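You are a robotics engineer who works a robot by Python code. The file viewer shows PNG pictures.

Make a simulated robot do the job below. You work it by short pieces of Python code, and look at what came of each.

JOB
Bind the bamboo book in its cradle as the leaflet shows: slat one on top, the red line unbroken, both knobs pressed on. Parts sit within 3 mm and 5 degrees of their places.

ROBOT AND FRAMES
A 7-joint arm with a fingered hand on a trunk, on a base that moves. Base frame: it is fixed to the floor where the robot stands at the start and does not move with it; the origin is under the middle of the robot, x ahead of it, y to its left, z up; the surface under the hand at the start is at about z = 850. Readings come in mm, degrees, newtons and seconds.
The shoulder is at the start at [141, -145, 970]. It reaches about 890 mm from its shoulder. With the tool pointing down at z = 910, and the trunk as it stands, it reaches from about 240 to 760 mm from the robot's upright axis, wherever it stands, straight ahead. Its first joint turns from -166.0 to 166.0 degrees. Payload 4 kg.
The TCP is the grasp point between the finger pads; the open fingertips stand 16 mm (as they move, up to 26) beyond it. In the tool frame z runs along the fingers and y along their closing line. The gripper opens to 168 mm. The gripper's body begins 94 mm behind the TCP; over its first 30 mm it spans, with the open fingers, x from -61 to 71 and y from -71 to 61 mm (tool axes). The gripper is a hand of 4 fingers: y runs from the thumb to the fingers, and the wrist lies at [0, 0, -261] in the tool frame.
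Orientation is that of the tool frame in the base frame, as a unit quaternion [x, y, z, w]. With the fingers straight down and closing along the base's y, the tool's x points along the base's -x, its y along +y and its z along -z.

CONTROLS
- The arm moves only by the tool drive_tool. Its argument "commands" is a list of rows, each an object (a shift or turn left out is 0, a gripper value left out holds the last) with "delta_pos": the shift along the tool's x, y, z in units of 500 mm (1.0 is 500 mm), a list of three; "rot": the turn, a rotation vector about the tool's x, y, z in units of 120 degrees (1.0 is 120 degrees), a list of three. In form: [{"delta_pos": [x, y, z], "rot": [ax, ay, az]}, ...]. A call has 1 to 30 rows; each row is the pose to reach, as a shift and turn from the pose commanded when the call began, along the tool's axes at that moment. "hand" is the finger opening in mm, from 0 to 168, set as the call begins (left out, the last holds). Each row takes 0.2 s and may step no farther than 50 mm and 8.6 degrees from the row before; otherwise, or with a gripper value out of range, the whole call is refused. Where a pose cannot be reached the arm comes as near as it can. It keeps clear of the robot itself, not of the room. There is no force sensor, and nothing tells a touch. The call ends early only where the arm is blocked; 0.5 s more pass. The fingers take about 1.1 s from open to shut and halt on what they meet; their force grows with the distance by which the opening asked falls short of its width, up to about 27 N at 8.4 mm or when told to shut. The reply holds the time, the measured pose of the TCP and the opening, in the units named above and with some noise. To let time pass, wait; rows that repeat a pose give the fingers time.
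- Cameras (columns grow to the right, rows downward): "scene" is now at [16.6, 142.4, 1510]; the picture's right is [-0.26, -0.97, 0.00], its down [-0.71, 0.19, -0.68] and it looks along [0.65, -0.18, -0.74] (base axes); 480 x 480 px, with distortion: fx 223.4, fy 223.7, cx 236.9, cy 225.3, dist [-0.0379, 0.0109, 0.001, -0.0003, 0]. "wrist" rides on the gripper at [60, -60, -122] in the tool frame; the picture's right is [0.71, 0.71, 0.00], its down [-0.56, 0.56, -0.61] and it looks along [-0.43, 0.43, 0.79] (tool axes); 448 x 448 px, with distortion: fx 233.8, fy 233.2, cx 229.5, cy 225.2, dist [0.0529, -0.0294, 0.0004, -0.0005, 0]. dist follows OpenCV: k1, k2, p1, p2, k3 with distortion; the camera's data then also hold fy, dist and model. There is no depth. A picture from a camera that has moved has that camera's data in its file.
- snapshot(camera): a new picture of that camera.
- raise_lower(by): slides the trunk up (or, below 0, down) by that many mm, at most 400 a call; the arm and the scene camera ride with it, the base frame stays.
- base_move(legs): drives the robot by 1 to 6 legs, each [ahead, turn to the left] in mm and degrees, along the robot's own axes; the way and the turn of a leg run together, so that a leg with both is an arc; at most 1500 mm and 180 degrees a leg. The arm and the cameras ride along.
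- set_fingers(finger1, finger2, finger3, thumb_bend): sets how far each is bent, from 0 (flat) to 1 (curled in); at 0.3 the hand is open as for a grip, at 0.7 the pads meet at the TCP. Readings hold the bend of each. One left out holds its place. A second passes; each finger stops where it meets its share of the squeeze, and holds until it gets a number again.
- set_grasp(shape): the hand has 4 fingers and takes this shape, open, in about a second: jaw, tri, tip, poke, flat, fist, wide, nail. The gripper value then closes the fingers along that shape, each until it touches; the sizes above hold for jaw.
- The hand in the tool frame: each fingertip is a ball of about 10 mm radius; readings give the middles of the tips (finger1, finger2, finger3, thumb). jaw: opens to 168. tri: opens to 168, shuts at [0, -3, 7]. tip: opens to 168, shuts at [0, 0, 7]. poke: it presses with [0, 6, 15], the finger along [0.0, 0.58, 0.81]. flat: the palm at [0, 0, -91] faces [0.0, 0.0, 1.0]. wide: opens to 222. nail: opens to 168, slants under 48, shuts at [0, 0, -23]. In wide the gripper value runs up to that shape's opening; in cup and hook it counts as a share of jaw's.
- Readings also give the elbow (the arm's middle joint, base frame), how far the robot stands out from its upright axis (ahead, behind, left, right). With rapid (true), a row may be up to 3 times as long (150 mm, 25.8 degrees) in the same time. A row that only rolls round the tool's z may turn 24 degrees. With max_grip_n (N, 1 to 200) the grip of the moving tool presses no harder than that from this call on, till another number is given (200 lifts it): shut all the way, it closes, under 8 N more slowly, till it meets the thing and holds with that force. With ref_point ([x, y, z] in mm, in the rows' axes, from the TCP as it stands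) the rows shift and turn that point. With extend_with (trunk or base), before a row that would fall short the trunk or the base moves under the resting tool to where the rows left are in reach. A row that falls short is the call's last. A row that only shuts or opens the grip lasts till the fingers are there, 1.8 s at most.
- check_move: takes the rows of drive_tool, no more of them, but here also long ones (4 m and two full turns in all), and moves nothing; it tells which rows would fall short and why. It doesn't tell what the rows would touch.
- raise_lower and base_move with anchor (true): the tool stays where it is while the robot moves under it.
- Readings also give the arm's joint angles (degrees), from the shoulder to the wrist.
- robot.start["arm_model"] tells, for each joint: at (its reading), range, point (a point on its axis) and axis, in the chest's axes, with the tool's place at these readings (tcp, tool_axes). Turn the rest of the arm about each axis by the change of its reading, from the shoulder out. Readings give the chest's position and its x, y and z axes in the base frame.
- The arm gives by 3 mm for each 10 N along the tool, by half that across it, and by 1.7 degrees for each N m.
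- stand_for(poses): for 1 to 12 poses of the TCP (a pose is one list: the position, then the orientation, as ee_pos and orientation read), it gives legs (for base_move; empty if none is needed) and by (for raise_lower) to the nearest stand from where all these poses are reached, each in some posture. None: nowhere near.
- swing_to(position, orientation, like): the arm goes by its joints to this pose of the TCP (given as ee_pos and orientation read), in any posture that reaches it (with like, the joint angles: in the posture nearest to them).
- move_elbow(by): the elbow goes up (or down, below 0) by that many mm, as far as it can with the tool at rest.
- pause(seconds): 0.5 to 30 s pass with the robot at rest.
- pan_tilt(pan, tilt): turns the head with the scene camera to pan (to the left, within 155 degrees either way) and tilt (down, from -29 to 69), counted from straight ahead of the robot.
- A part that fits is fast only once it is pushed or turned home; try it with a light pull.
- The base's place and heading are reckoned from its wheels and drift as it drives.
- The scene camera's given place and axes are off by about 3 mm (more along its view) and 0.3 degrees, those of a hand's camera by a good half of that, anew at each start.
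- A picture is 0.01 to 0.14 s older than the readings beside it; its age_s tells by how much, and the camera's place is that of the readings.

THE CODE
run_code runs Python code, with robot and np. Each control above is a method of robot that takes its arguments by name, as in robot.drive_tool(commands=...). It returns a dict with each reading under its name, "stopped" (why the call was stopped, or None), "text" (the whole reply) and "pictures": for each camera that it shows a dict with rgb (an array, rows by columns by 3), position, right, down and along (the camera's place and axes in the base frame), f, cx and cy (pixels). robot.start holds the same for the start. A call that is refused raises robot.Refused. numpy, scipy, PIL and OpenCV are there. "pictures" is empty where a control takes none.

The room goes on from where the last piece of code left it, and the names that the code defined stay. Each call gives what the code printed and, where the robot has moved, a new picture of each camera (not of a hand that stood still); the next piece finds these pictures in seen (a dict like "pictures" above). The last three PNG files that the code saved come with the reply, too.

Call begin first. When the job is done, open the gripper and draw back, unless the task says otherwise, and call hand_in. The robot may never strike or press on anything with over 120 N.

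Request:
begin()

```text
The code runs in /workdir/runs/start0.
t: 0.0
ee_pos: [425.5, -147.8, 1089.5]
orientation: [0.0, 1.0, 0.0, 0.0]
width: 167.9
shape: jaw
bend: [0.3, 0.3, 0.3, 0.3]
fingertips: [[93.7, -0.3, 7.4], [0.2, 93.6, 6.7], [-92.8, 0.1, 7.3], [-0.9, -93.4, 7.5]]
joint angles: [60.8, -52.2, -6.5, 96.5, -32.2, 90.0, -66.4]
elbow: [147.7, -146.1, 1314.2]
trunk travel left (down, up): [-534.0, 56.0]
robot x, y, heading: [-1.1, 2.7, 0.0]
stands out: [530.0, 255.0, 267.0, 267.0]
chest position: [-1.0, -0.4, 1049.8]
chest axes: [[1.0, 0.0, 0.0], [0.0, 1.0, 0.0], [0.0, 0.0, 1.0]]
head pan, tilt: [-15.0, 47.4]
at 0 s; pictures: scene, wrist
```

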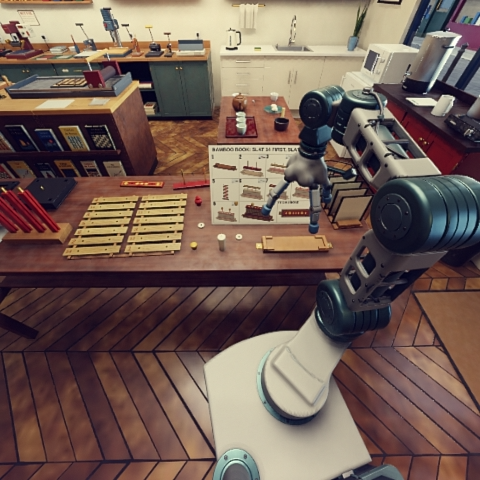

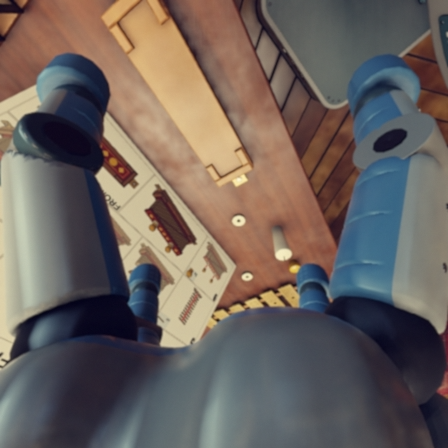

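```python
from PIL import Image
import cv2, json
print(robot.start.keys())
for k,v in robot.start.items():
    if k not in('pictures',): print(k, v)
for c,p in robot.start['pictures'].items():
    print(c,{k:v for k,v in p.items() if k!='rgb'})
def crop(p,box,s,name):
    im=Image.fromarray(p['rgb'] if isinstance(p,dict) else p).crop(box)
    im=im.resize((int(im.width*s),int(im.height*s)),Image.BICUBIC); im.save(name)
P=robot.start['pictures']
crop(P['scene'],(190,130,370,280),6,'a.png')
crop(P['scene'],(0,150,240,290),5,'b.png')
```

```text
dict_keys(['stopped', 'text', 't', 'ee_pos', 'orientation', 'width', 'shape', 'bend', 'fingertips', 'joint angles', 'elbow', 'trunk travel left (down, up)', 'robot x, y, heading', 'stands out', 'chest position', 'chest axes', 'head pan, tilt', 'pictures', 'arm_model'])
stopped None
text t: 0.0
ee_pos: [425.5, -147.8, 1089.5]
orientation: [0.0, 1.0, 0.0, 0.0]
width: 167.9
shape: jaw
bend: [0.3, 0.3, 0.3, 0.3]
fingertips: [[93.7, -0.3, 7.4], [0.2, 93.6, 6.7], [-92.8, 0.1, 7.3], [-0.9, -93.4, 7.5]]
joint angles: [60.8, -52.2, -6.5, 96.5, -32.2, 90.0, -66.4]
elbow: [147.7, -146.1, 1314.2]
trunk travel left (down, up): [-534.0, 56.0]
robot x, y, heading: [-1.1, 2.7, 0.0]
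stands out: [530.0, 255.0, 267.0, 267.0]
chest position: [-1.0, -0.4, 1049.8]
chest axes: [[1.0, 0.0, 0.0], [0.0, 1.0, 0.0], [0.0, 0.0, 1.0]]
head pan, tilt: [-15.0, 47.4]
t 0.0
ee_pos [425.5, -147.8, 1089.5]
orientation [0.0, 1.0, 0.0, 0.0]
width 167.9
shape jaw
bend [0.3, 0.3, 0.3, 0.3]
fingertips [[93.7, -0.3, 7.4], [0.2, 93.6, 6.7], [-92.8, 0.1, 7.3], [-0.9, -93.4, 7.5]]
joint angles [60.8, -52.2, -6.5, 96.5, -32.2, 90.0, -66.4]
elbow [147.7, -146.1, 1314.2]
trunk travel left (down, up) [-534.0, 56.0]
robot x, y, heading [-1.1, 2.7, 0.0]
stands out [530.0, 255.0, 267.0, 267.0]
chest position [-1.0, -0.4, 1049.8]
chest axes [[1.0, 0.0, 0.0], [0.0, 1.0, 0.0], [0.0, 0.0, 1.0]]
head pan, tilt [-15.0, 47.4]
arm_model {'at': [60.77, -52.17, -6.52, 96.51, -32.16, 90.01, -66.44], 'range': [[-164.0, 164.0], [-135.0, 135.0], [-84.0, 118.0], [2.0, 147.0], [-84.0, 84.0], [-115.0, 115.0], [-172.0, 172.0]], 'point': [[60.0, 0.0, -159.7], [141.1, -144.8, -79.7], [141.1, -144.8, 0.1], [147.0, -145.7, 264.7], [356.1, -177.3, 300.7], [424.7, -147.4, 300.7], [424.7, -147.4, 230.7]], 'axis': [[0.0, 0.0, -1.0], [0.0, 0.0, -1.0], [0.1495, 0.9888, 0.0], [0.1495, 0.9888, 0.0], [0.0001, 0.0, -1.0], [-0.3997, 0.9166, -0.0001], [0.0, -0.0001, -1.0]], 'slides': [False, False, False, False, False, False, False], 'tcp': [424.7, -147.4, 39.9], 'tool_axes': [[-1.0, 0.0, 0.0], [0.0, 1.0, -0.0001], [0.0, -0.0001, -1.0]]}
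scene {'position': array([  16.6,  142.4, 1510. ]), 'right': array([-0.2589, -0.9659,  0.    ]), 'down': array([-0.7107,  0.1905, -0.6772]), 'along': array([ 0.6541, -0.1753, -0.7358]), 'f': 223.4, 'cx': 236.9, 'cy': 225.3, 'fy': 223.7, 'dist': array([-0.0379,  0.0109,  0.001 , -0.0003,  0.    ]), 'model': 'radial', 'age_s': 0.033}
wrist {'position': array([ 364.7, -207.1, 1210.3]), 'right': array([-0.7076,  0.7066,  0.    ]), 'down': array([0.5577, 0.5585, 0.6139]), 'along': array([ 0.4337,  0.4344, -0.7894]), 'f': 233.8, 'cx': 229.5, 'cy': 225.2, 'fy': 233.2, 'dist': array([ 0.0529, -0.0294,  0.0004, -0.0005,  0.    ]), 'model': 'radial', 'age_s': 0.027}
at 0 s; pictures: a.png, b.png
```

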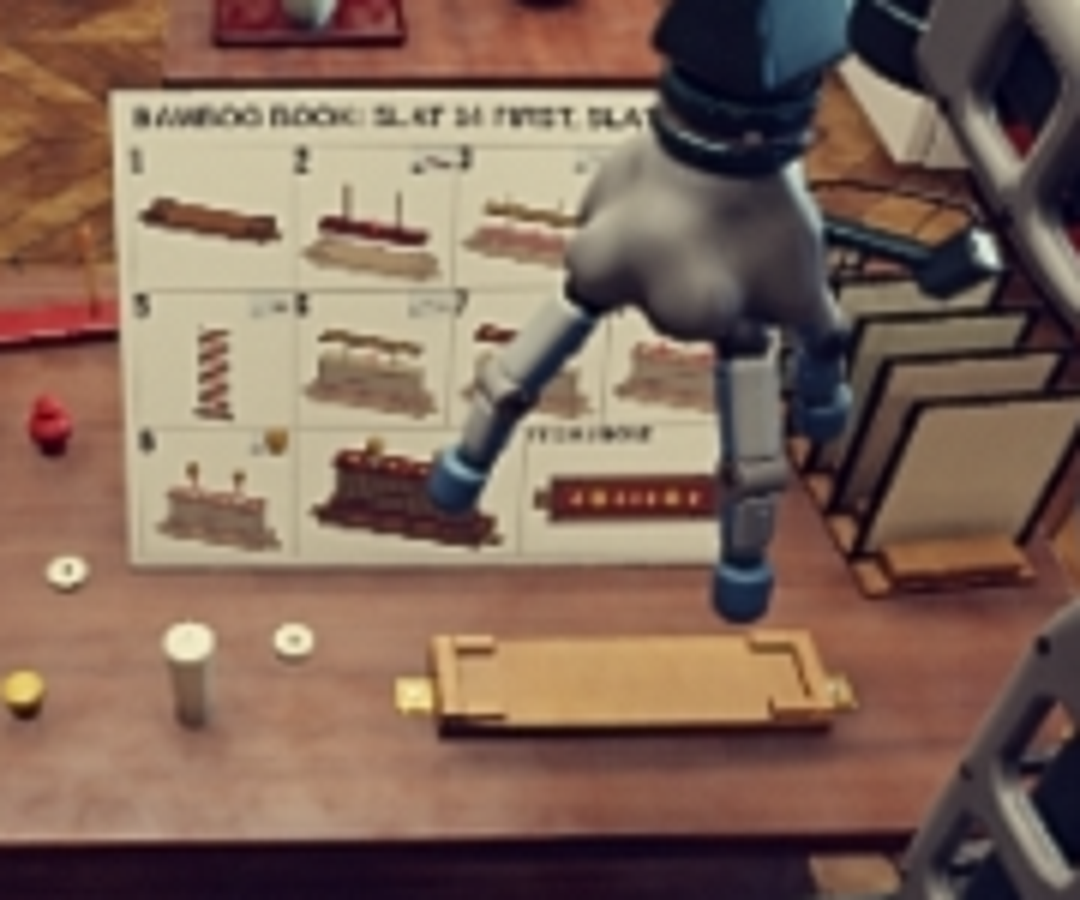

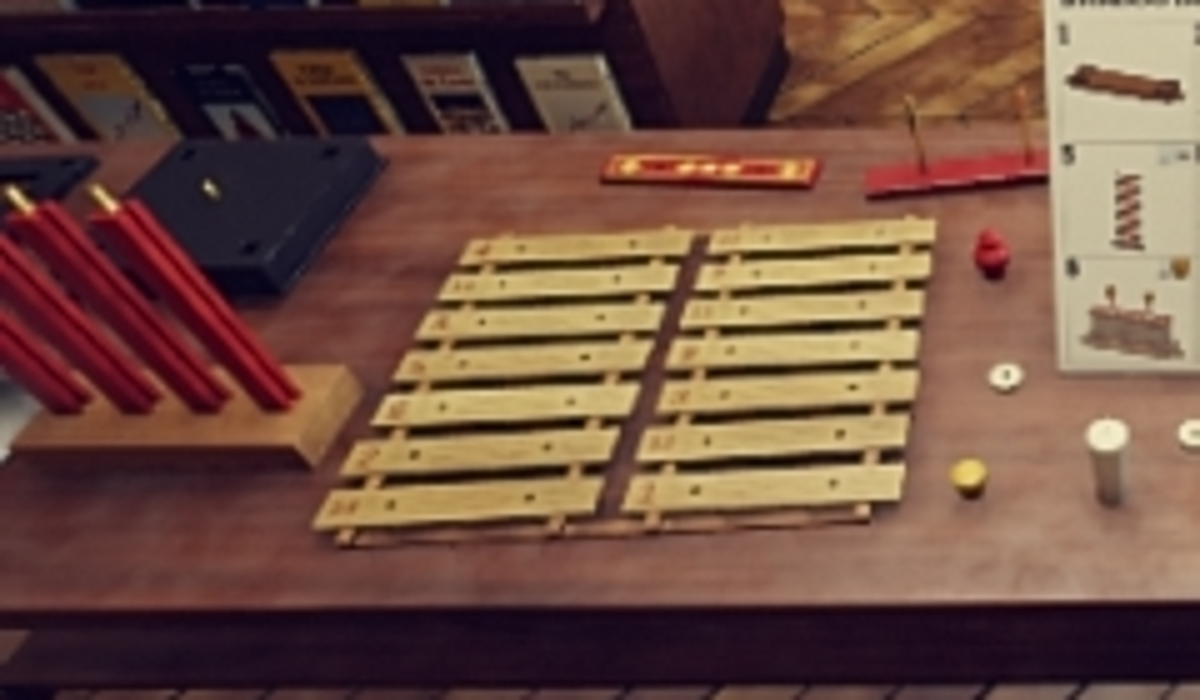

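```python
lib = r'''
import numpy as np, cv2
from PIL import Image, ImageDraw
from scipy.spatial.transform import Rotation as Rot
np.set_printoptions(precision=2,suppress=True,linewidth=160)
def K(p): return np.array([[p['f'],0,p['cx']],[0,p.get('fy',p['f']),p['cy']],[0,0,1.]])
def camR(p):
    M=np.array([p['right'],p['down'],p['along']],float).T
    u,s,vt=np.linalg.svd(M); return u@vt
def rays(p,uv):
    uv=np.array(uv,float).reshape(-1,1,2)
    n=cv2.undistortPointsIter(uv,K(p),np.array(p['dist'],float),None,None,(3,50,1e-9)).reshape(-1,2)
    d=np.c_[n,np.ones(len(n))]@camR(p).T
    return d/np.linalg.norm(d,axis=1)[:,None]
def onz(p,uv,z):
    d=rays(p,uv); o=np.array(p['position'],float)
    r=o+d*((z-o[2])/d[:,2])[:,None]
    return r[0] if np.ndim(uv)==1 else r
def proj(p,X):
    X1=np.array(X,float).reshape(-1,3)
    c=(X1-p['position'])@camR(p)
    x=c[:,0]/c[:,2]; y=c[:,1]/c[:,2]; k1,k2,p1,p2,k3=p['dist']
    r2=x*x+y*y; f=1+k1*r2+k2*r2*r2+k3*r2**3
    xd=x*f+2*p1*x*y+p2*(r2+2*x*x); yd=y*f+p1*(r2+2*y*y)+2*p2*x*y
    r=np.c_[xd*p['f']+p['cx'],yd*p.get('fy',p['f'])+p['cy']]
    return r[0] if np.ndim(X)==1 else r
def tri(obs):
    A=np.zeros((3,3));b=np.zeros(3)
    for p,uv in obs:
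        d=rays(p,uv)[0];M=np.eye(3)-np.outer(d,d);A+=M;b+=M@p['position']
    X=np.linalg.solve(A,b)
    return X,[np.linalg.norm(proj(p,X)-np.array(uv)) for p,uv in obs]
def crop(p,box,s,name=None,grid=0,marks=None):
    a=p['rgb'] if isinstance(p,dict) else p
    im=Image.fromarray(a).crop(box)
    im=im.resize((int(im.width*s),int(im.height*s)),Image.BICUBIC)
    d=ImageDraw.Draw(im)
    if grid:
        for x in range((box[0]//grid+1)*grid,box[2],grid):
            X=(x+.5-box[0])*s; d.line([X,0,X,8],fill=(0,255,255)); d.text((X+2,8),str(x),fill=(0,255,255))
        for y in range((box[1]//grid+1)*grid,box[3],grid):
            Y=(y+.5-box[1])*s; d.line([0,Y,8,Y],fill=(0,255,255)); d.text((10,Y-4),str(y),fill=(0,255,255))
    if marks is not None:
        for m in np.array(marks).reshape(-1,2):
            X=(m[0]+.5-box[0])*s;Y=(m[1]+.5-box[1])*s
            d.line([X-4,Y,X+4,Y],fill=(0,255,0));d.line([X,Y-4,X,Y+4],fill=(0,255,0))
    if name: im.save(name)
    return im
def planeview(p,o,ex,ey,w,h,s,name=None):
    # picture of plane: pixel (i,j)-> o+ex*i/s+ey*j/s
    I,J=np.meshgrid(np.arange(int(w*s)),np.arange(int(h*s)))
    X=np.array(o,float)+I.reshape(-1,1)/s*np.array(ex,float)+J.reshape(-1,1)/s*np.array(ey,float)
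    uv=proj(p,X).astype(np.float32)
    im=cv2.remap(p['rgb'],uv[:,0].reshape(I.shape),uv[:,1].reshape(I.shape),cv2.INTER_CUBIC)
    if name: Image.fromarray(im).save(name)
    return im
def topview(p,x0,x1,y0,y1,z,s,name=None,grid=20,marks=None):
    # up = +x, left = +y
    im=Image.fromarray(planeview(p,[x1,y1,z],[0,-1,0],[-1,0,0],y1-y0,x1-x0,s))
    d=ImageDraw.Draw(im)
    if grid:
        for y in range((int(y0)//grid+1)*grid,int(y1),grid):
            X=(y1-y)*s; d.line([X,0,X,8],fill=(0,255,255)); d.text((X+2,8),str(y),fill=(0,255,255))
        for x in range((int(x0)//grid+1)*grid,int(x1),grid):
            Y=(x1-x)*s; d.line([0,Y,8,Y],fill=(0,255,255)); d.text((10,Y-4),str(x),fill=(0,255,255))
    if marks is not None:
        for m in marks:
            X=(y1-m[1])*s;Y=(x1-m[0])*s
            d.line([X-5,Y,X+5,Y],fill=(0,255,0));d.line([X,Y-5,X,Y+5],fill=(0,255,0))
    if name: im.save(name)
    return im
'''
open('lib.py','w').write(lib); exec(lib)
S0=P['scene'];W0=P['wrist']
for n,uv in dict(cradleL=(263,250),cradleR=(328,250),leafL=(212,224),leafR=(310,224),knob=(194,246),washer1=(201,225.5),washer2=(239,237),cyl=(222,250),red=(198,204),slatNL=(63,255),slatNR=(180,250),slatFR=(187,194),slatFL=(94,198),cover=(142,184),baseL=(174,188),tabedge=(200,271),tabedge2=(50,272),tabfar=(150,176)).items():
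    print(n,onz(S0,uv,850))
print(onz(W0,(238,220),850),onz(W0,(247,276),850))
print(tri([(S0,(238.7,236.3)),(W0,(238,220))]),tri([(S0,(201,225)),(W0,(247,276))]))
topview(S0,300,900,-350,750,850,1.2,'a.png',50)
```

```text
cradleL [460.59 -75.17 850.  ]
cradleR [ 398.28 -305.8   850.  ]
leafL [636.26  80.42 850.  ]
leafR [ 533.63 -303.02  850.  ]
knob [543.98 165.59 850.  ]
washer1 [639.62 124.65 850.  ]
washer2 [542.49  -6.88 850.  ]
cyl [499.35  69.25 850.  ]
red [770.88 117.77 850.  ]
slatNL [626.15 634.62 850.  ]
slatNR [538.93 217.6  850.  ]
slatFR [852.87 157.1  850.  ]
slatFL [938.66 575.6  850.  ]
cover [988.09 361.84 850.  ]
baseL [914.19 212.21 850.  ]
tabedge [432.89 160.16 850.  ]
tabedge2 [560.   660.89 850.  ]
tabfar [1046.71  323.76  850.  ]
[542.19  -6.26 850.  ] [640.45 127.1  850.  ]
(array([542.72,  -6.49, 852.04]), [np.float64(0.38427926072591506), np.float64(0.7655327672599491)]) (array([638.41, 124.27, 853.45]), [np.float64(0.12077259391506634), np.float64(0.21078997483946382)])
at 0 s; pictures: a.png
```

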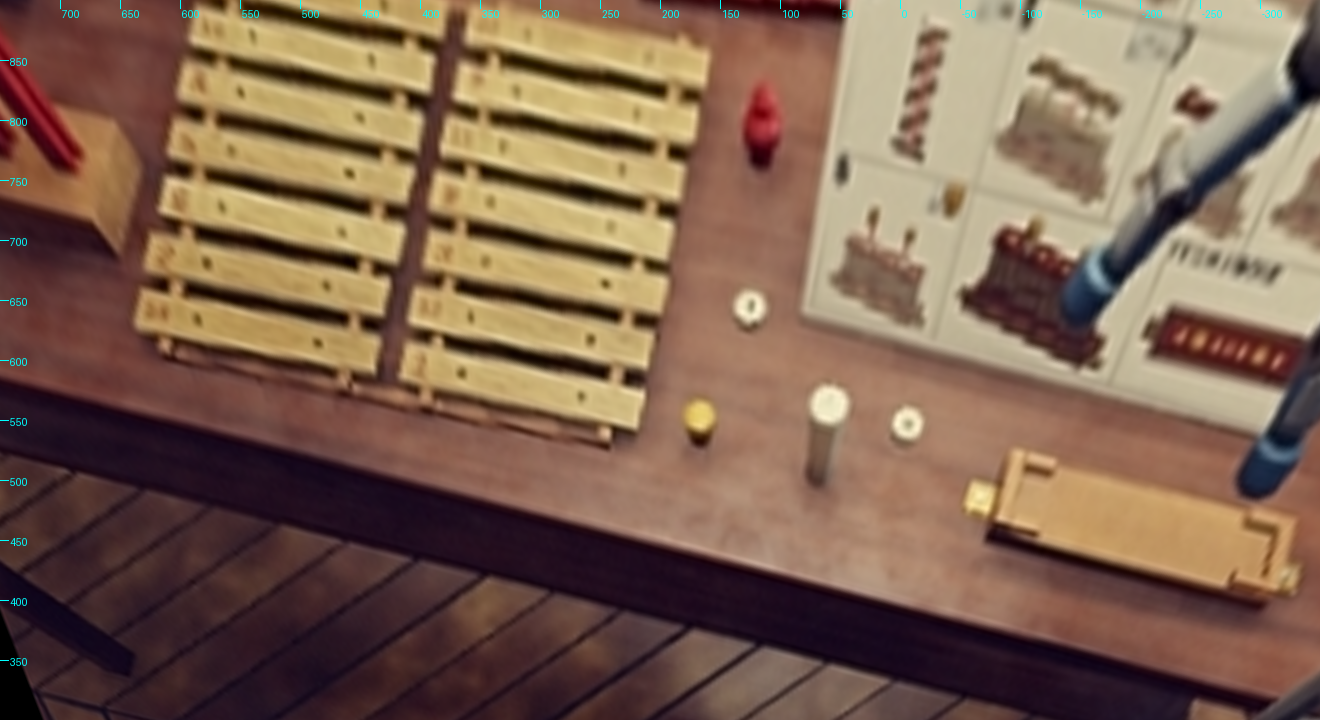

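```python
lib2 = r'''
class St: pass
G=St()
def Rq(q): return Rot.from_quat(q).as_matrix()
def Rz(a): return Rot.from_euler('z',a,degrees=True).as_matrix()
def Rax(ax,a): 
    ax=np.array(ax,float); return Rot.from_rotvec(ax/np.linalg.norm(ax)*np.radians(a)).as_matrix()
RD=np.diag([-1.,1,-1])
def sync(r):
    G.p=np.array(r['ee_pos'],float);G.R=Rq(r['orientation']);G.r=r
def brief(r):
    print('t',r['t'],'ee',r['ee_pos'],'err',np.array(r['ee_pos'])-G.p,'rerr',np.degrees(Rot.from_matrix(Rq(r['orientation'])@G.R.T).as_rotvec()),'w',r['width'],'J',r['joint angles'],'stopped',r['stopped'])
def mkrows(poses):
    return [dict(delta_pos=[float(x) for x in G.R.T@(p-G.p)/500],rot=[float(x) for x in np.degrees(Rot.from_matrix(G.R.T@R).as_rotvec())/120]) for p,R in poses]
def interp(p0,R0,p1,R1,step,astep):
    rv=Rot.from_matrix(R0.T@R1).as_rotvec()
    n=int(max(1,np.ceil(np.linalg.norm(p1-p0)/step-1e-6),np.ceil(np.degrees(np.linalg.norm(rv))/astep-1e-6)))
    return [(p0+(p1-p0)*i/n,R0@Rot.from_rotvec(rv*i/n).as_matrix()) for i in range(1,n+1)]
class Short(Exception): pass
def run(poses,v=True,**kw):
    for i in range(0,len(poses),30):
        ch=poses[i:i+30]
        r=robot.drive_tool(commands=mkrows(ch),**kw)
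        G.r=r
        G.p,G.R=np.array(ch[-1][0],float),ch[-1][1]
        if r['stopped']:
            brief(r); print(r['text']); sync(r); raise Short(r['stopped'])
    if v: brief(r)
    return r
def goto(p=None,R=None,step=35,astep=7,hold=0,v=True,**kw):
    p=G.p if p is None else np.array(p,float); R=G.R if R is None else R
    return run(interp(G.p,G.R,p,R,step,astep)+[(p,R)]*hold,v=v,**kw)
def chk(p,R=None):
    R=G.R if R is None else R
    r=robot.check_move(commands=mkrows([(np.array(p,float),R)])); return r['text']
def snap(c='wrist'):
    r=robot.snapshot(camera=c); G.r=r; p=r['pictures'][c]; return p
'''
open('lib2.py','w').write(lib2); exec(lib2)
sync(robot.start)
U=np.array([np.cos(np.radians(-15)),np.sin(np.radians(-15)),0]);V=np.array([-U[1],U[0],0]);Z=np.array([0,0,1.])
bl=onz(S0,(212,224),851)
d=rays(S0,(208.5,145))[0]; t=((bl-S0['position'])@V)/(d@V); tl=S0['position']+t*d
print(bl,tl,(tl-bl)@U,(tl-bl)@Z)
print(tri([(S0,(212,224)),(W0,(236,264))]))
print(chk([470,-100,1100],Rz(-60)@RD))
```

```text
[635.32  80.52 851.  ] [ 758.02   47.64 1124.23] 127.03528121318135 273.23474539378094
(array([632.31,  80.29, 850.98]), [np.float64(0.5558444207825306), np.float64(1.0067908188087082)])
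every row is in reach
fingertips at the last pose, as now bent (base frame): [[423.0, -19.0, 1093.0], [550.0, -53.0, 1093.0], [516.0, -180.0, 1093.0], [389.0, -146.0, 1093.0]]
at 0 s; pictures: scene, wrist
```

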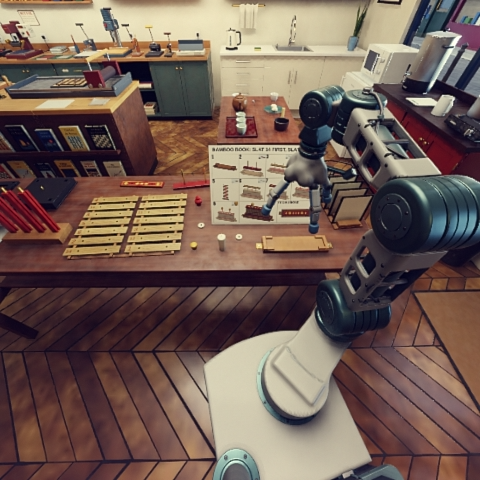

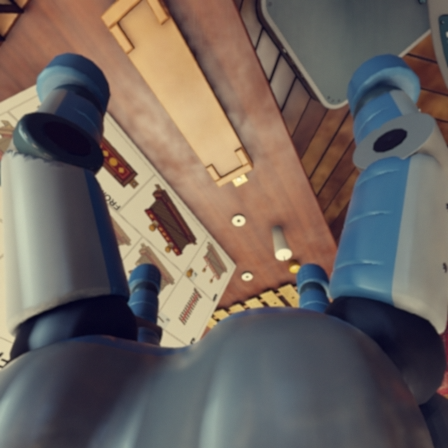

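```python
CAMP=np.array([60,-60,-122.])
Rt0=Rq(robot.start['orientation']); CAMR=Rt0.T@camR(W0); print(CAMR, Rt0.T@(W0['position']-np.array(robot.start['ee_pos'])))
def campose(pos,along,down):
    a=np.array(along,float);a/=np.linalg.norm(a);d=np.array(down,float);d=d-a*(a@d);d/=np.linalg.norm(d)
    Rc=np.array([np.cross(d,a),d,a]).T; R=Rc@CAMR.T
    return np.array(pos)-R@CAMP,R
Lup=np.sin(np.radians(25))*U+np.cos(np.radians(25))*Z; Ln=np.cross(-V,Lup); print(Ln)
Lbl=np.array([632.3,80.3,851])
def leafpose(a,b,d):
    return campose(Lbl-V*a+Lup*b+Ln*d,-Ln,Lup)
p,R=leafpose(200,200,290); print(p,R[:,2]); print(chk(p,R))
r=goto(p,R)
w=snap(); LW=[w]
planeview(w,Lbl+Lup*310+V*10,-V,-Lup,420,320,3,'a.png');
```

```text
[[ 0.71 -0.56 -0.43]
 [ 0.71  0.56  0.43]
 [-0.   -0.61  0.79]] [  60.8  -59.3 -120.8]
[-0.88  0.23  0.42]
[ 534.97 -100.74 1084.93] [ 0.44 -0.12 -0.89]
every row is in reach
fingertips at the last pose, as now bent (base frame): [[498.0, -22.0, 1049.0], [611.0, -53.0, 1109.0], [577.0, -180.0, 1109.0], [464.0, -150.0, 1049.0]]
t 2.5 ee [533.3, -100.9, 1084.1] err [-1.67 -0.16 -0.83] rerr [0.04 0.04 0.06] w 167.9 J [31.6, -44.1, -22.2, 117.3, 23.6, 58.3, -40.5] stopped None
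at 2 s; pictures: scene, wrist, a.png
```

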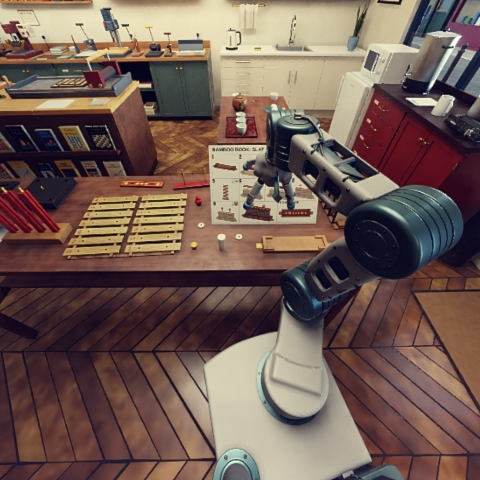

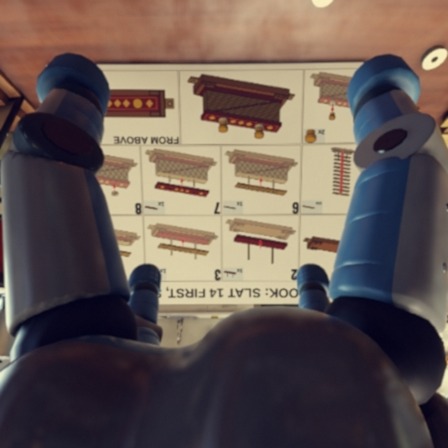

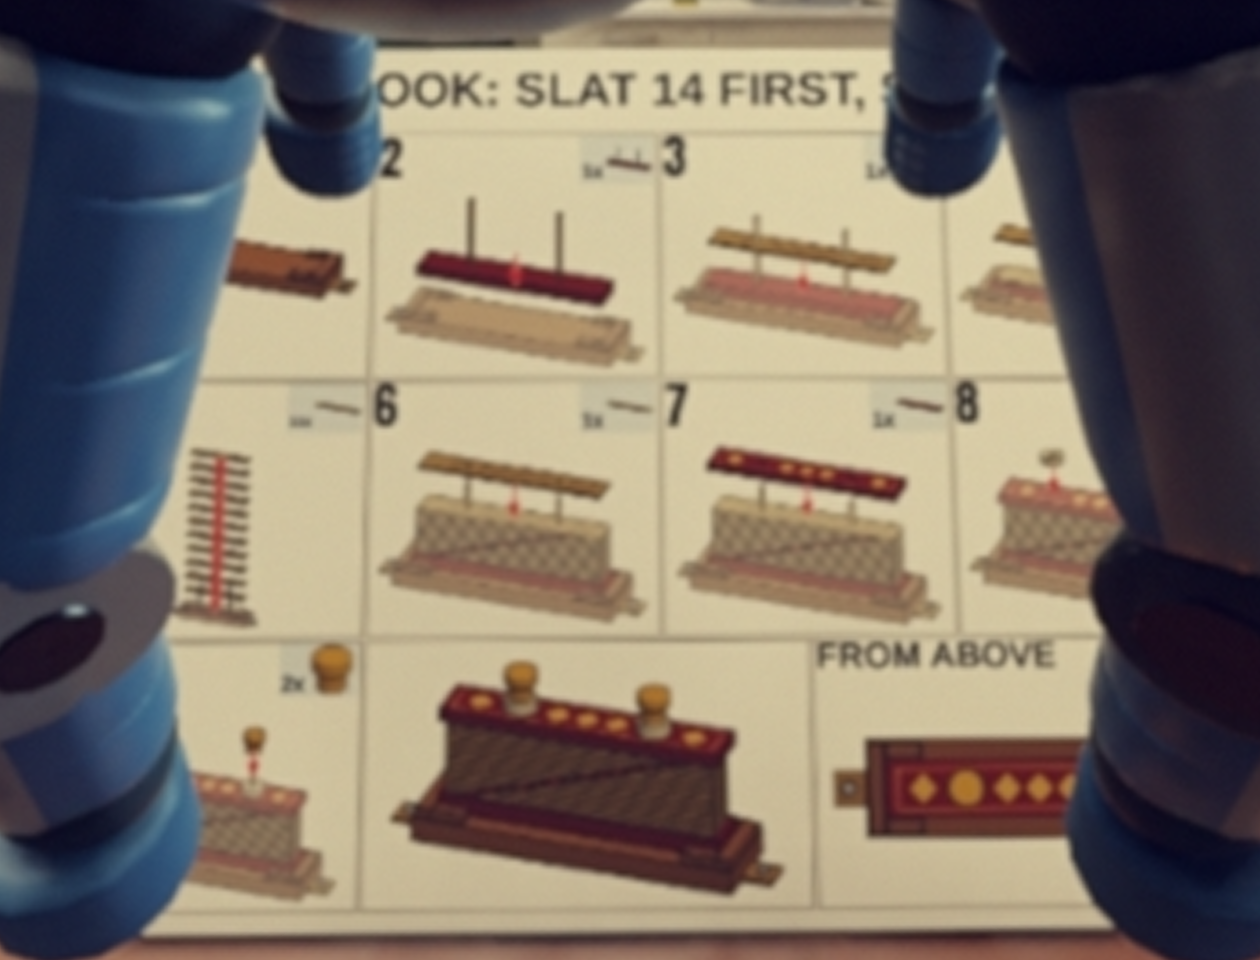

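```python
r=robot.set_grasp(shape='wide'); print(r['text'])
for i,(a,b) in enumerate([(90,200),(310,200)]):
    p,R=leafpose(a,b,245); goto(p,R)
    w=snap(); LW.append(w)
    planeview(w,Lbl+Lup*310-V*(a-130),-V,-Lup,260,320,4,'ab'[i]+'.png');
```

```text
t: 3.4
ee_pos: [533.3, -101.0, 1084.0]
orientation: [0.485, 0.843, 0.06, 0.226]
width: 221.8
shape: wide
bend: [0.08, 0.08, 0.08, 0.05]
fingertips: [[120.9, 0.1, -11.2], [0.0, 120.8, -10.3], [-120.8, 0.6, -10.9], [0.4, -121.9, -11.3]]
joint angles: [31.6, -44.1, -22.2, 117.3, 23.6, 58.3, -40.7]
elbow: [137.4, -101.5, 1305.3]
trunk travel left (down, up): [-534.0, 56.0]
robot x, y, heading: [-1.1, 2.7, 0.0]
stands out: [640.0, 255.0, 267.0, 267.0]
chest position: [-1.0, -0.4, 1049.8]
chest axes: [[1.0, 0.0, 0.0], [0.0, 1.0, 0.0], [0.0, 0.0, 1.0]]
head pan, tilt: [-15.0, 47.4]
t 4.7 ee [602.5, -4.2, 1067.4] err [-0.33  0.85  1.49] rerr [-0.13  0.16 -0.09] w 221.9 J [18.5, -42.4, -7.3, 107.9, 29.4, 54.3, -33.9] stopped None
t 6.6 ee [546.9, -218.4, 1064.6] err [ 1.01 -0.85 -1.31] rerr [-0.03  0.21  0.19] w 221.9 J [47.6, -33.4, -12.3, 112.6, 0.5, 52.6, -44.9] stopped None
at 7 s; pictures: scene, wrist, a.png, b.png
```

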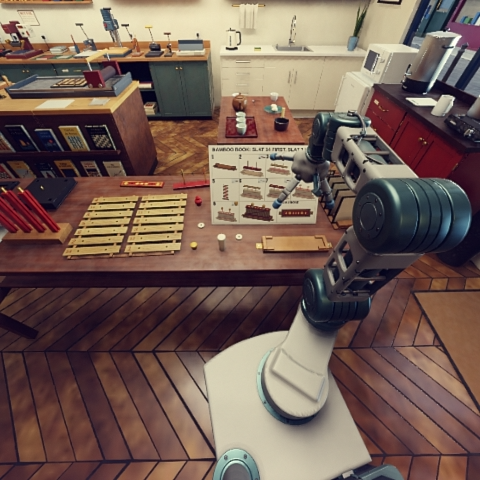

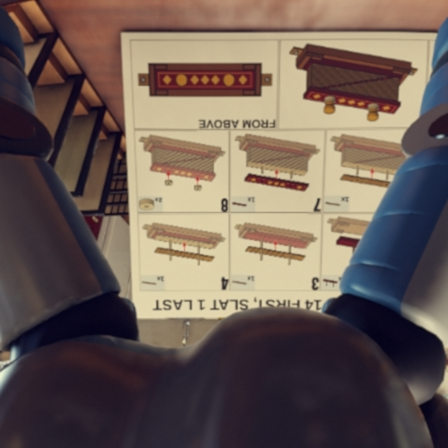

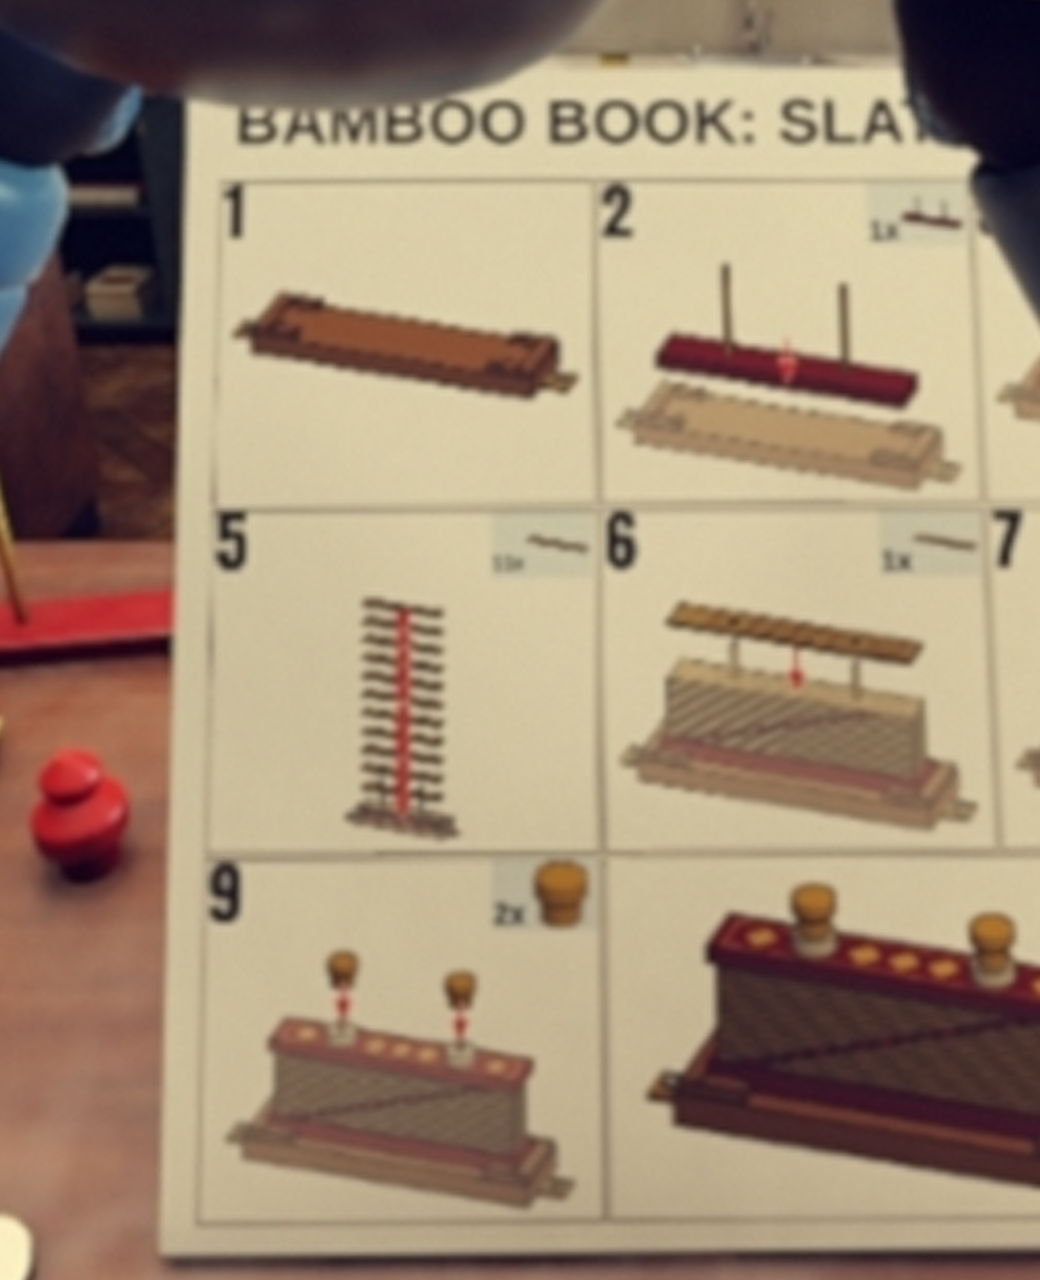

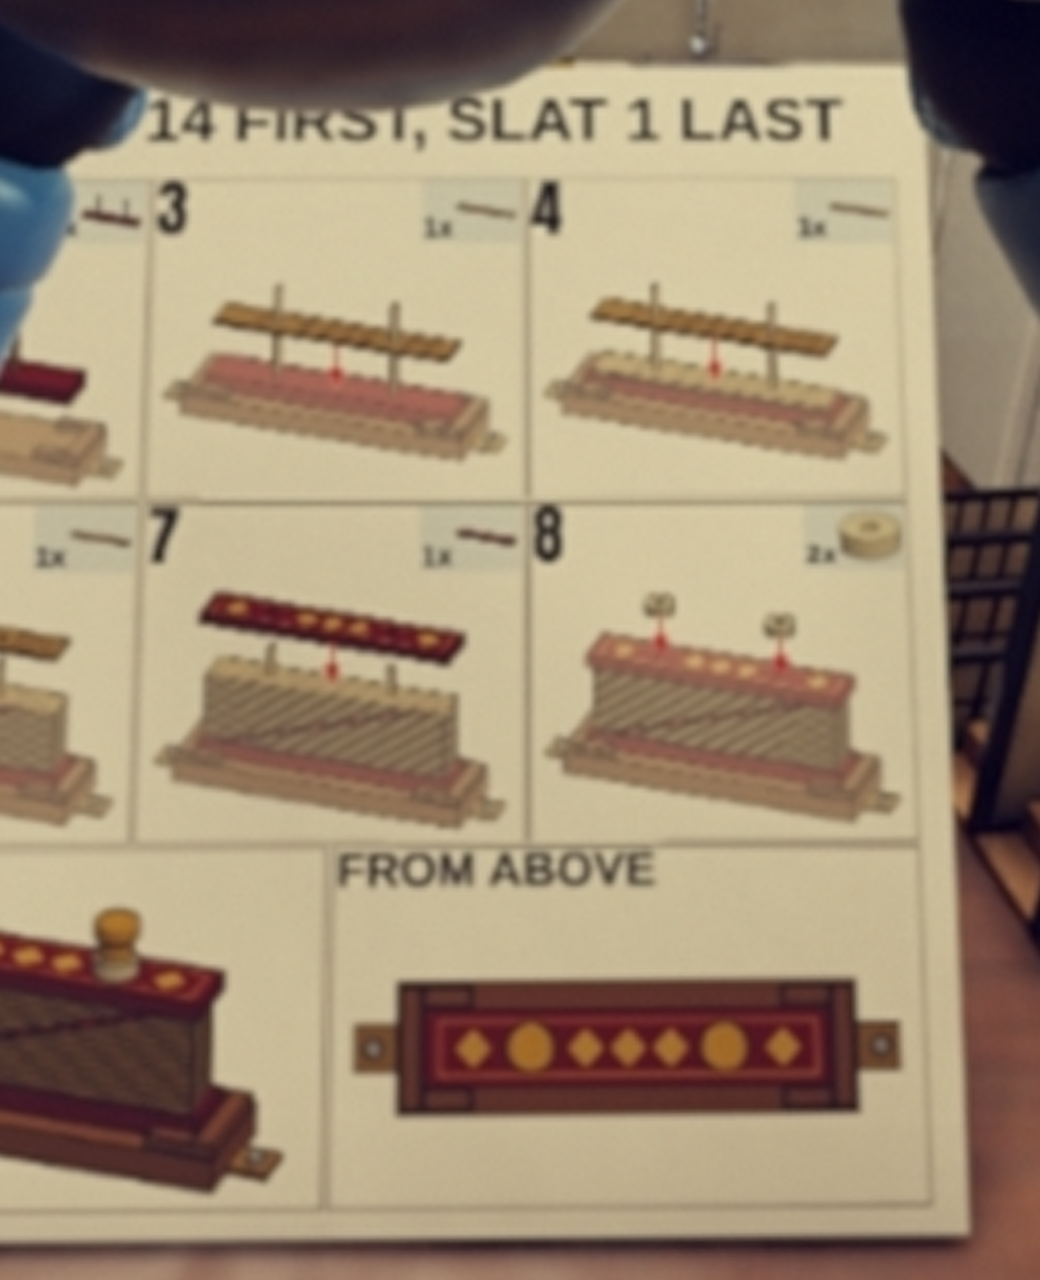

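```python
def T(u,v,z): return U*u+V*v+Z*z
def toT(p): p=np.array(p); return np.stack([p@U,p@V,p@Z],-1)
RC=Rz(-60)@RD
goto(T(480,-50,1080),RC)
goto(T(480,-70,1000),RC)
w=snap(); C1=w; crop(w,(0,0,448,448),2.5,'a.png')
goto(T(480,200,1080),RC)
goto(T(500,260,1020),RC)
w=snap(); C2=w; crop(w,(0,0,448,448),2.5,'b.png')
s=snap('scene'); S1=s; crop(s,(160,130,380,280),5,'c.png');
```

```text
t 7.9 ee [449.6, -173.2, 1079.4] err [-1.1  -0.67 -0.6 ] rerr [-0.02 -0.26  0.16] w 221.9 J [45.5, -34.5, -9.9, 101.8, 0.5, 88.0, -41.6] stopped None
t 8.9 ee [445.5, -190.8, 1000.4] err [-0.03  1.05  0.4 ] rerr [0.06 0.1  0.16] w 221.9 J [48.5, -34.8, -7.8, 115.3, -0.3, 72.6, -43.7] stopped None
t 11.2 ee [514.2, 70.7, 1079.6] err [-1.21  1.75 -0.4 ] rerr [-0.1   0.06  0.1 ] w 221.9 J [15.1, -36.3, -1.7, 93.2, 0.1, 88.6, -9.0] stopped None
t 12.2 ee [549.2, 122.8, 1018.7] err [-1.06  1.07 -1.3 ] rerr [-0.1   0.06  0.1 ] w 221.9 J [10.5, -35.6, 8.2, 93.7, 0.0, 78.3, -5.0] stopped None
at 12 s; pictures: scene, wrist, a.png, b.png, c.png
```

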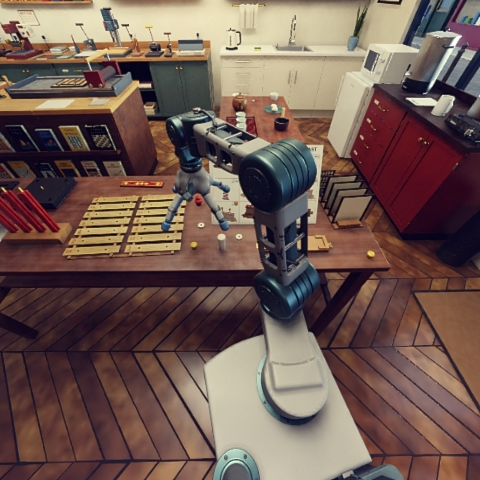

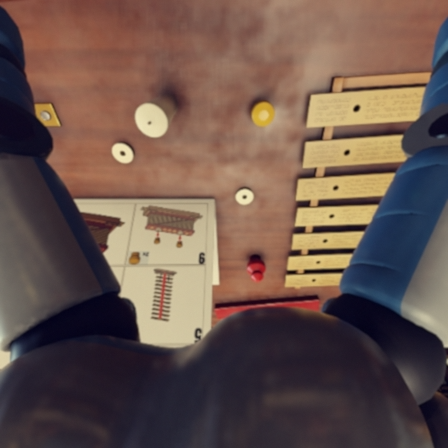

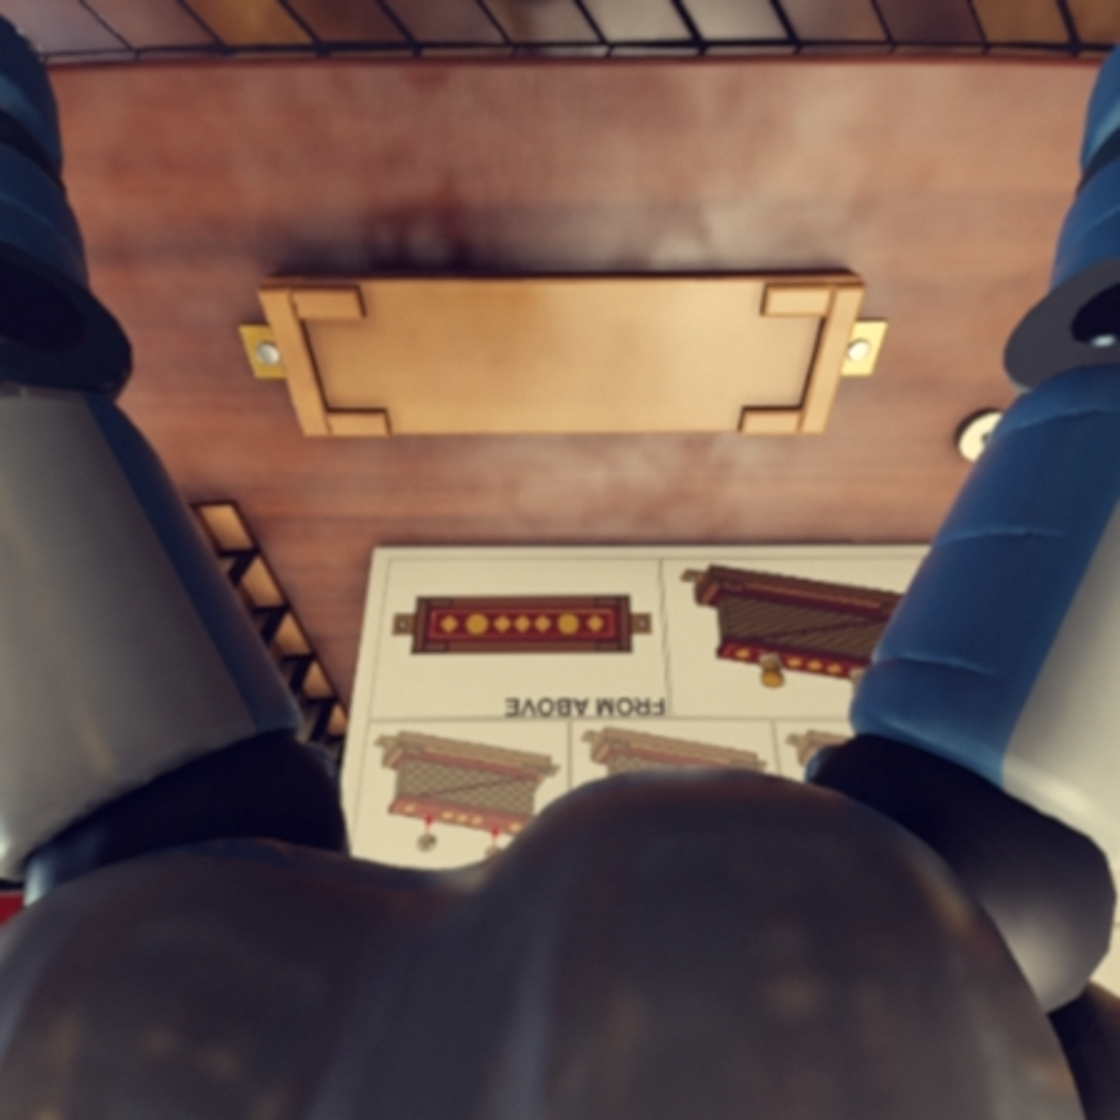

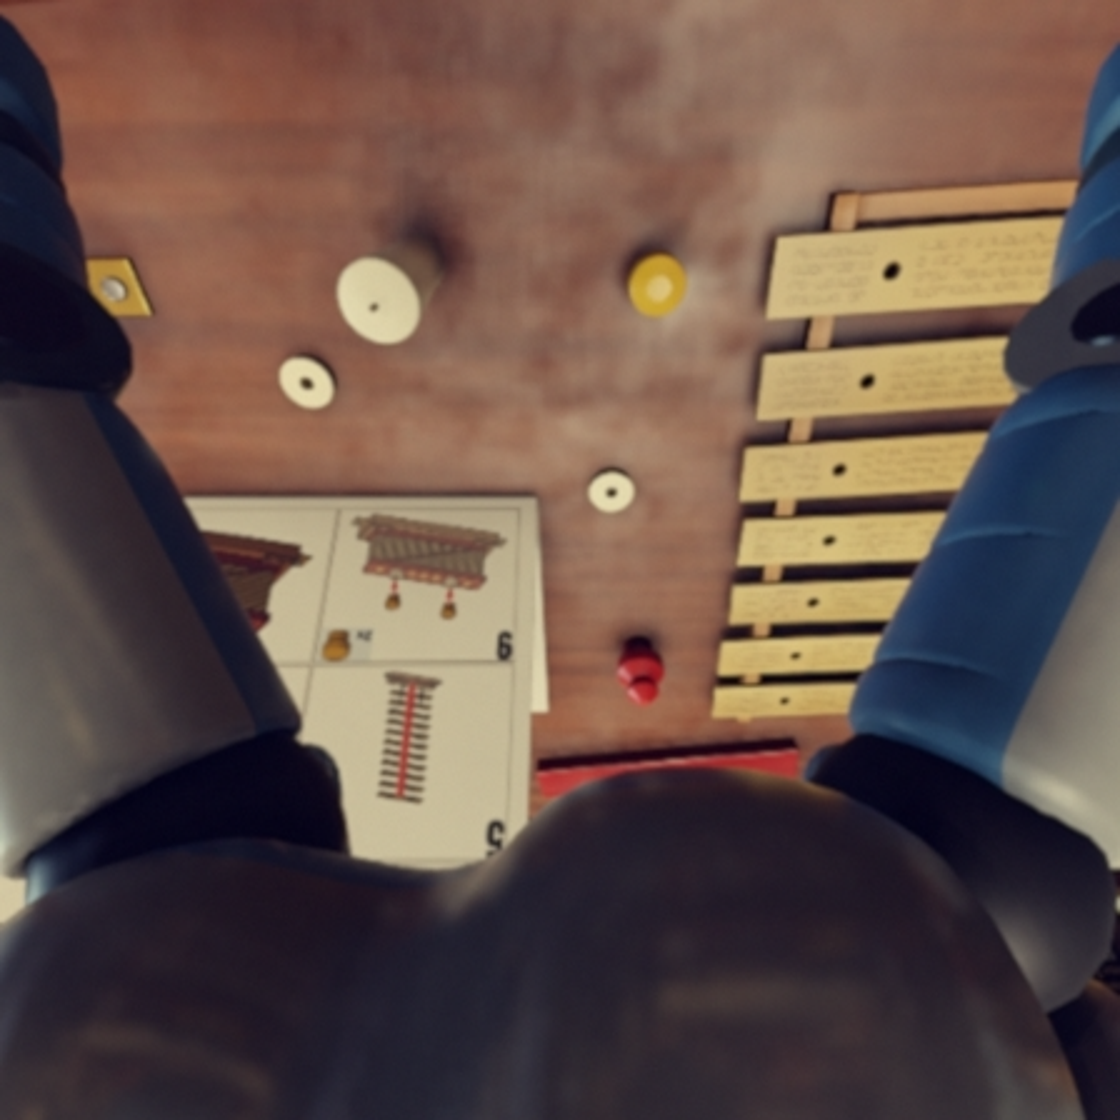

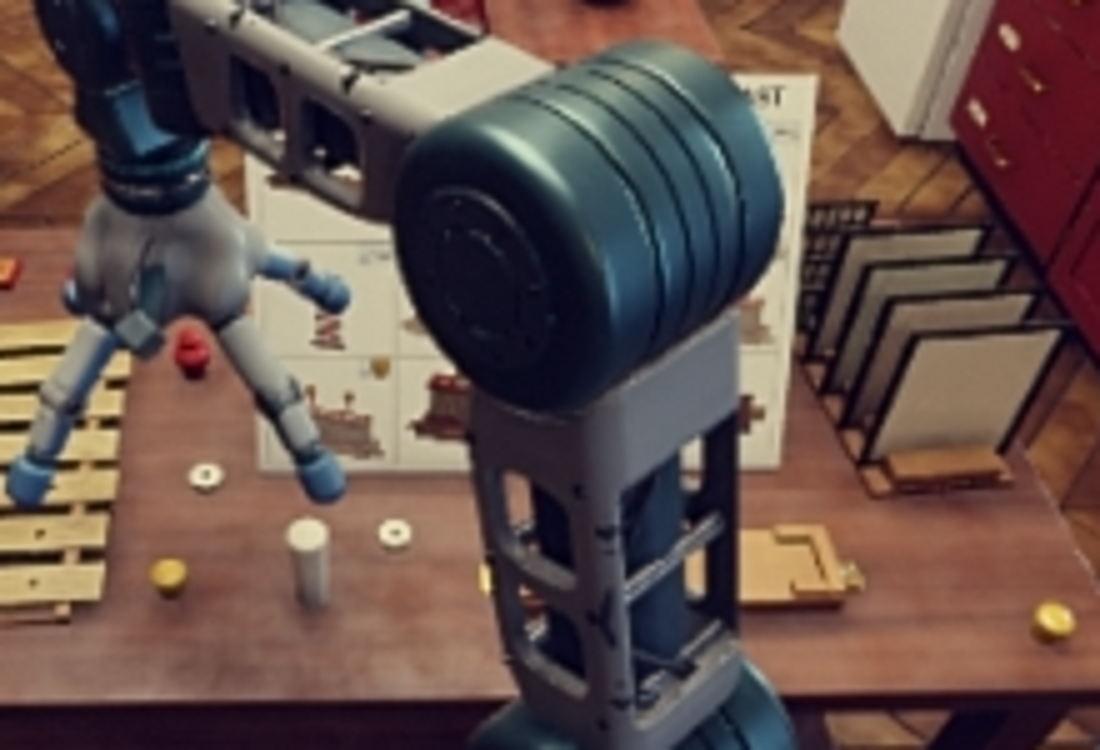

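```python
print('knob2',toT(onz(S1,(371,254),865)))
ims=[]
for pan,tilt in [(0,69),(70,60),(140,60),(-70,60)]:
    r=robot.pan_tilt(pan=pan,tilt=tilt); ims.append(r['pictures']['scene'] if 'scene' in r['pictures'] else snap('scene'))
Image.fromarray(np.vstack([np.hstack([ims[0]['rgb'],ims[1]['rgb']]),np.hstack([ims[2]['rgb'],ims[3]['rgb']])])).save('a.png')
r=robot.pan_tilt(pan=10,tilt=50)
```

```text
knob2 [ 434.34 -334.28  865.  ]
at 22 s; pictures: scene, wrist, a.png
```

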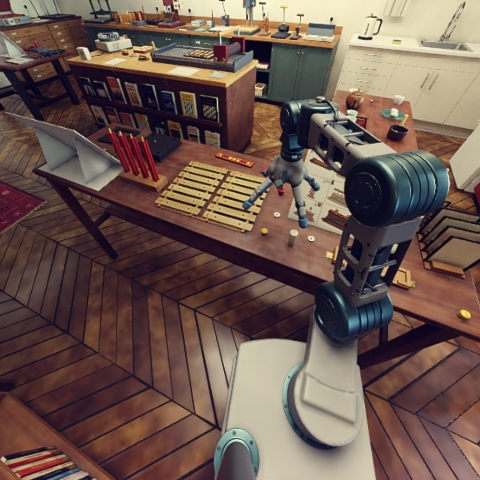

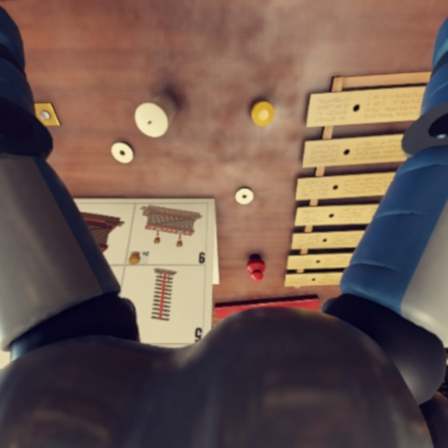

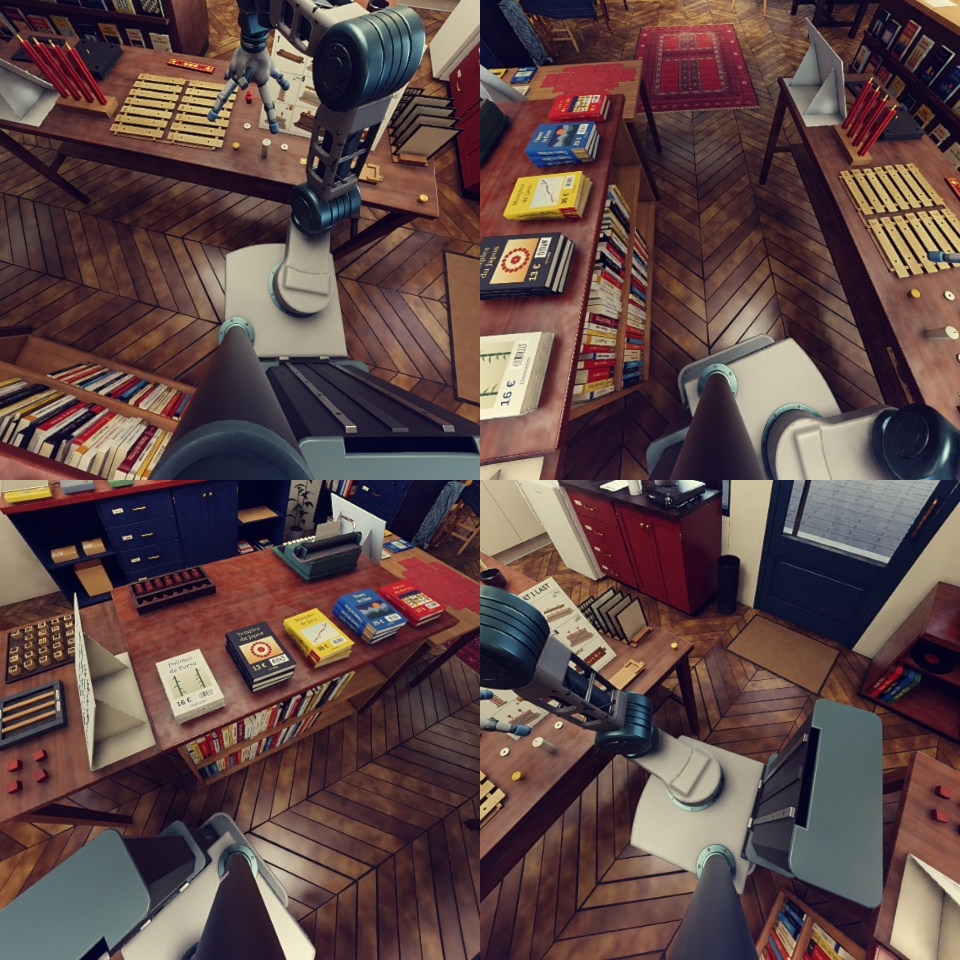

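```python
for z in (780,800,820,850):
    print(z,onz(ims[0],[(227,252),(275,243),(333,262),(347,357),(224,330)],z).round(0).tolist())
print('rear table', toT(onz(ims[1],[(558-480,450),(622-480,97)],850)), toT(onz(ims[2],[(155,748-480),(455,610-480)],850)),toT(onz(ims[3],[(915-480,755-480),(880-480,930-480)],850)))
print('shelf floor',toT(onz(ims[1],[(650-480,380),(655-480,205)],0)))
def P7(p,R): return [float(x) for x in p]+[float(x) for x in Rot.from_matrix(R).as_quat()]
RG=Rz(-15)@RD
poses=[P7(T(465,-68,880),RG),P7(T(465,-68,1020),RG),P7(T(790,690,870),RG),P7(T(790,690,960),RG),P7(T(510,690,870),RG),P7(T(790,460,870),RG)]
print(robot.stand_for(poses=poses)['text'])
print(robot.stand_for(poses=poses+[P7(T(860,605,860),RG),P7(T(860,605,930),RG),P7(T(840,340,860),RG)])['text'])
```

```text
780 [[178.0, 195.0, 780.0], [208.0, 38.0, 780.0], [145.0, -145.0, 780.0], [-123.0, -145.0, 780.0], [-52.0, 200.0, 780.0]]
800 [[173.0, 194.0, 800.0], [202.0, 41.0, 800.0], [141.0, -136.0, 800.0], [-120.0, -136.0, 800.0], [-51.0, 199.0, 800.0]]
820 [[168.0, 193.0, 820.0], [196.0, 45.0, 820.0], [136.0, -127.0, 820.0], [-116.0, -127.0, 820.0], [-49.0, 198.0, 820.0]]
850 [[160.0, 192.0, 850.0], [187.0, 50.0, 850.0], [130.0, -114.0, 850.0], [-111.0, -114.0, 850.0], [-47.0, 196.0, 850.0]]
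rear table [[-450.21   54.49  850.  ]
 [-476.52 1371.86  850.  ]] [[-466.71   41.62  850.  ]
 [-528.67 1451.27  850.  ]] [[-437.07 -418.27  850.  ]
 [-455.09   37.51  850.  ]]
shelf floor [[-478.14  106.96    0.  ]
 [-504.66 1300.08    0.  ]]
legs: [[0.0, 53.1], [375.0, 0.0], [0.0, -53.1]]
by: 0.0
legs: None
by: None
at 22 s; pictures: scene, wrist
```

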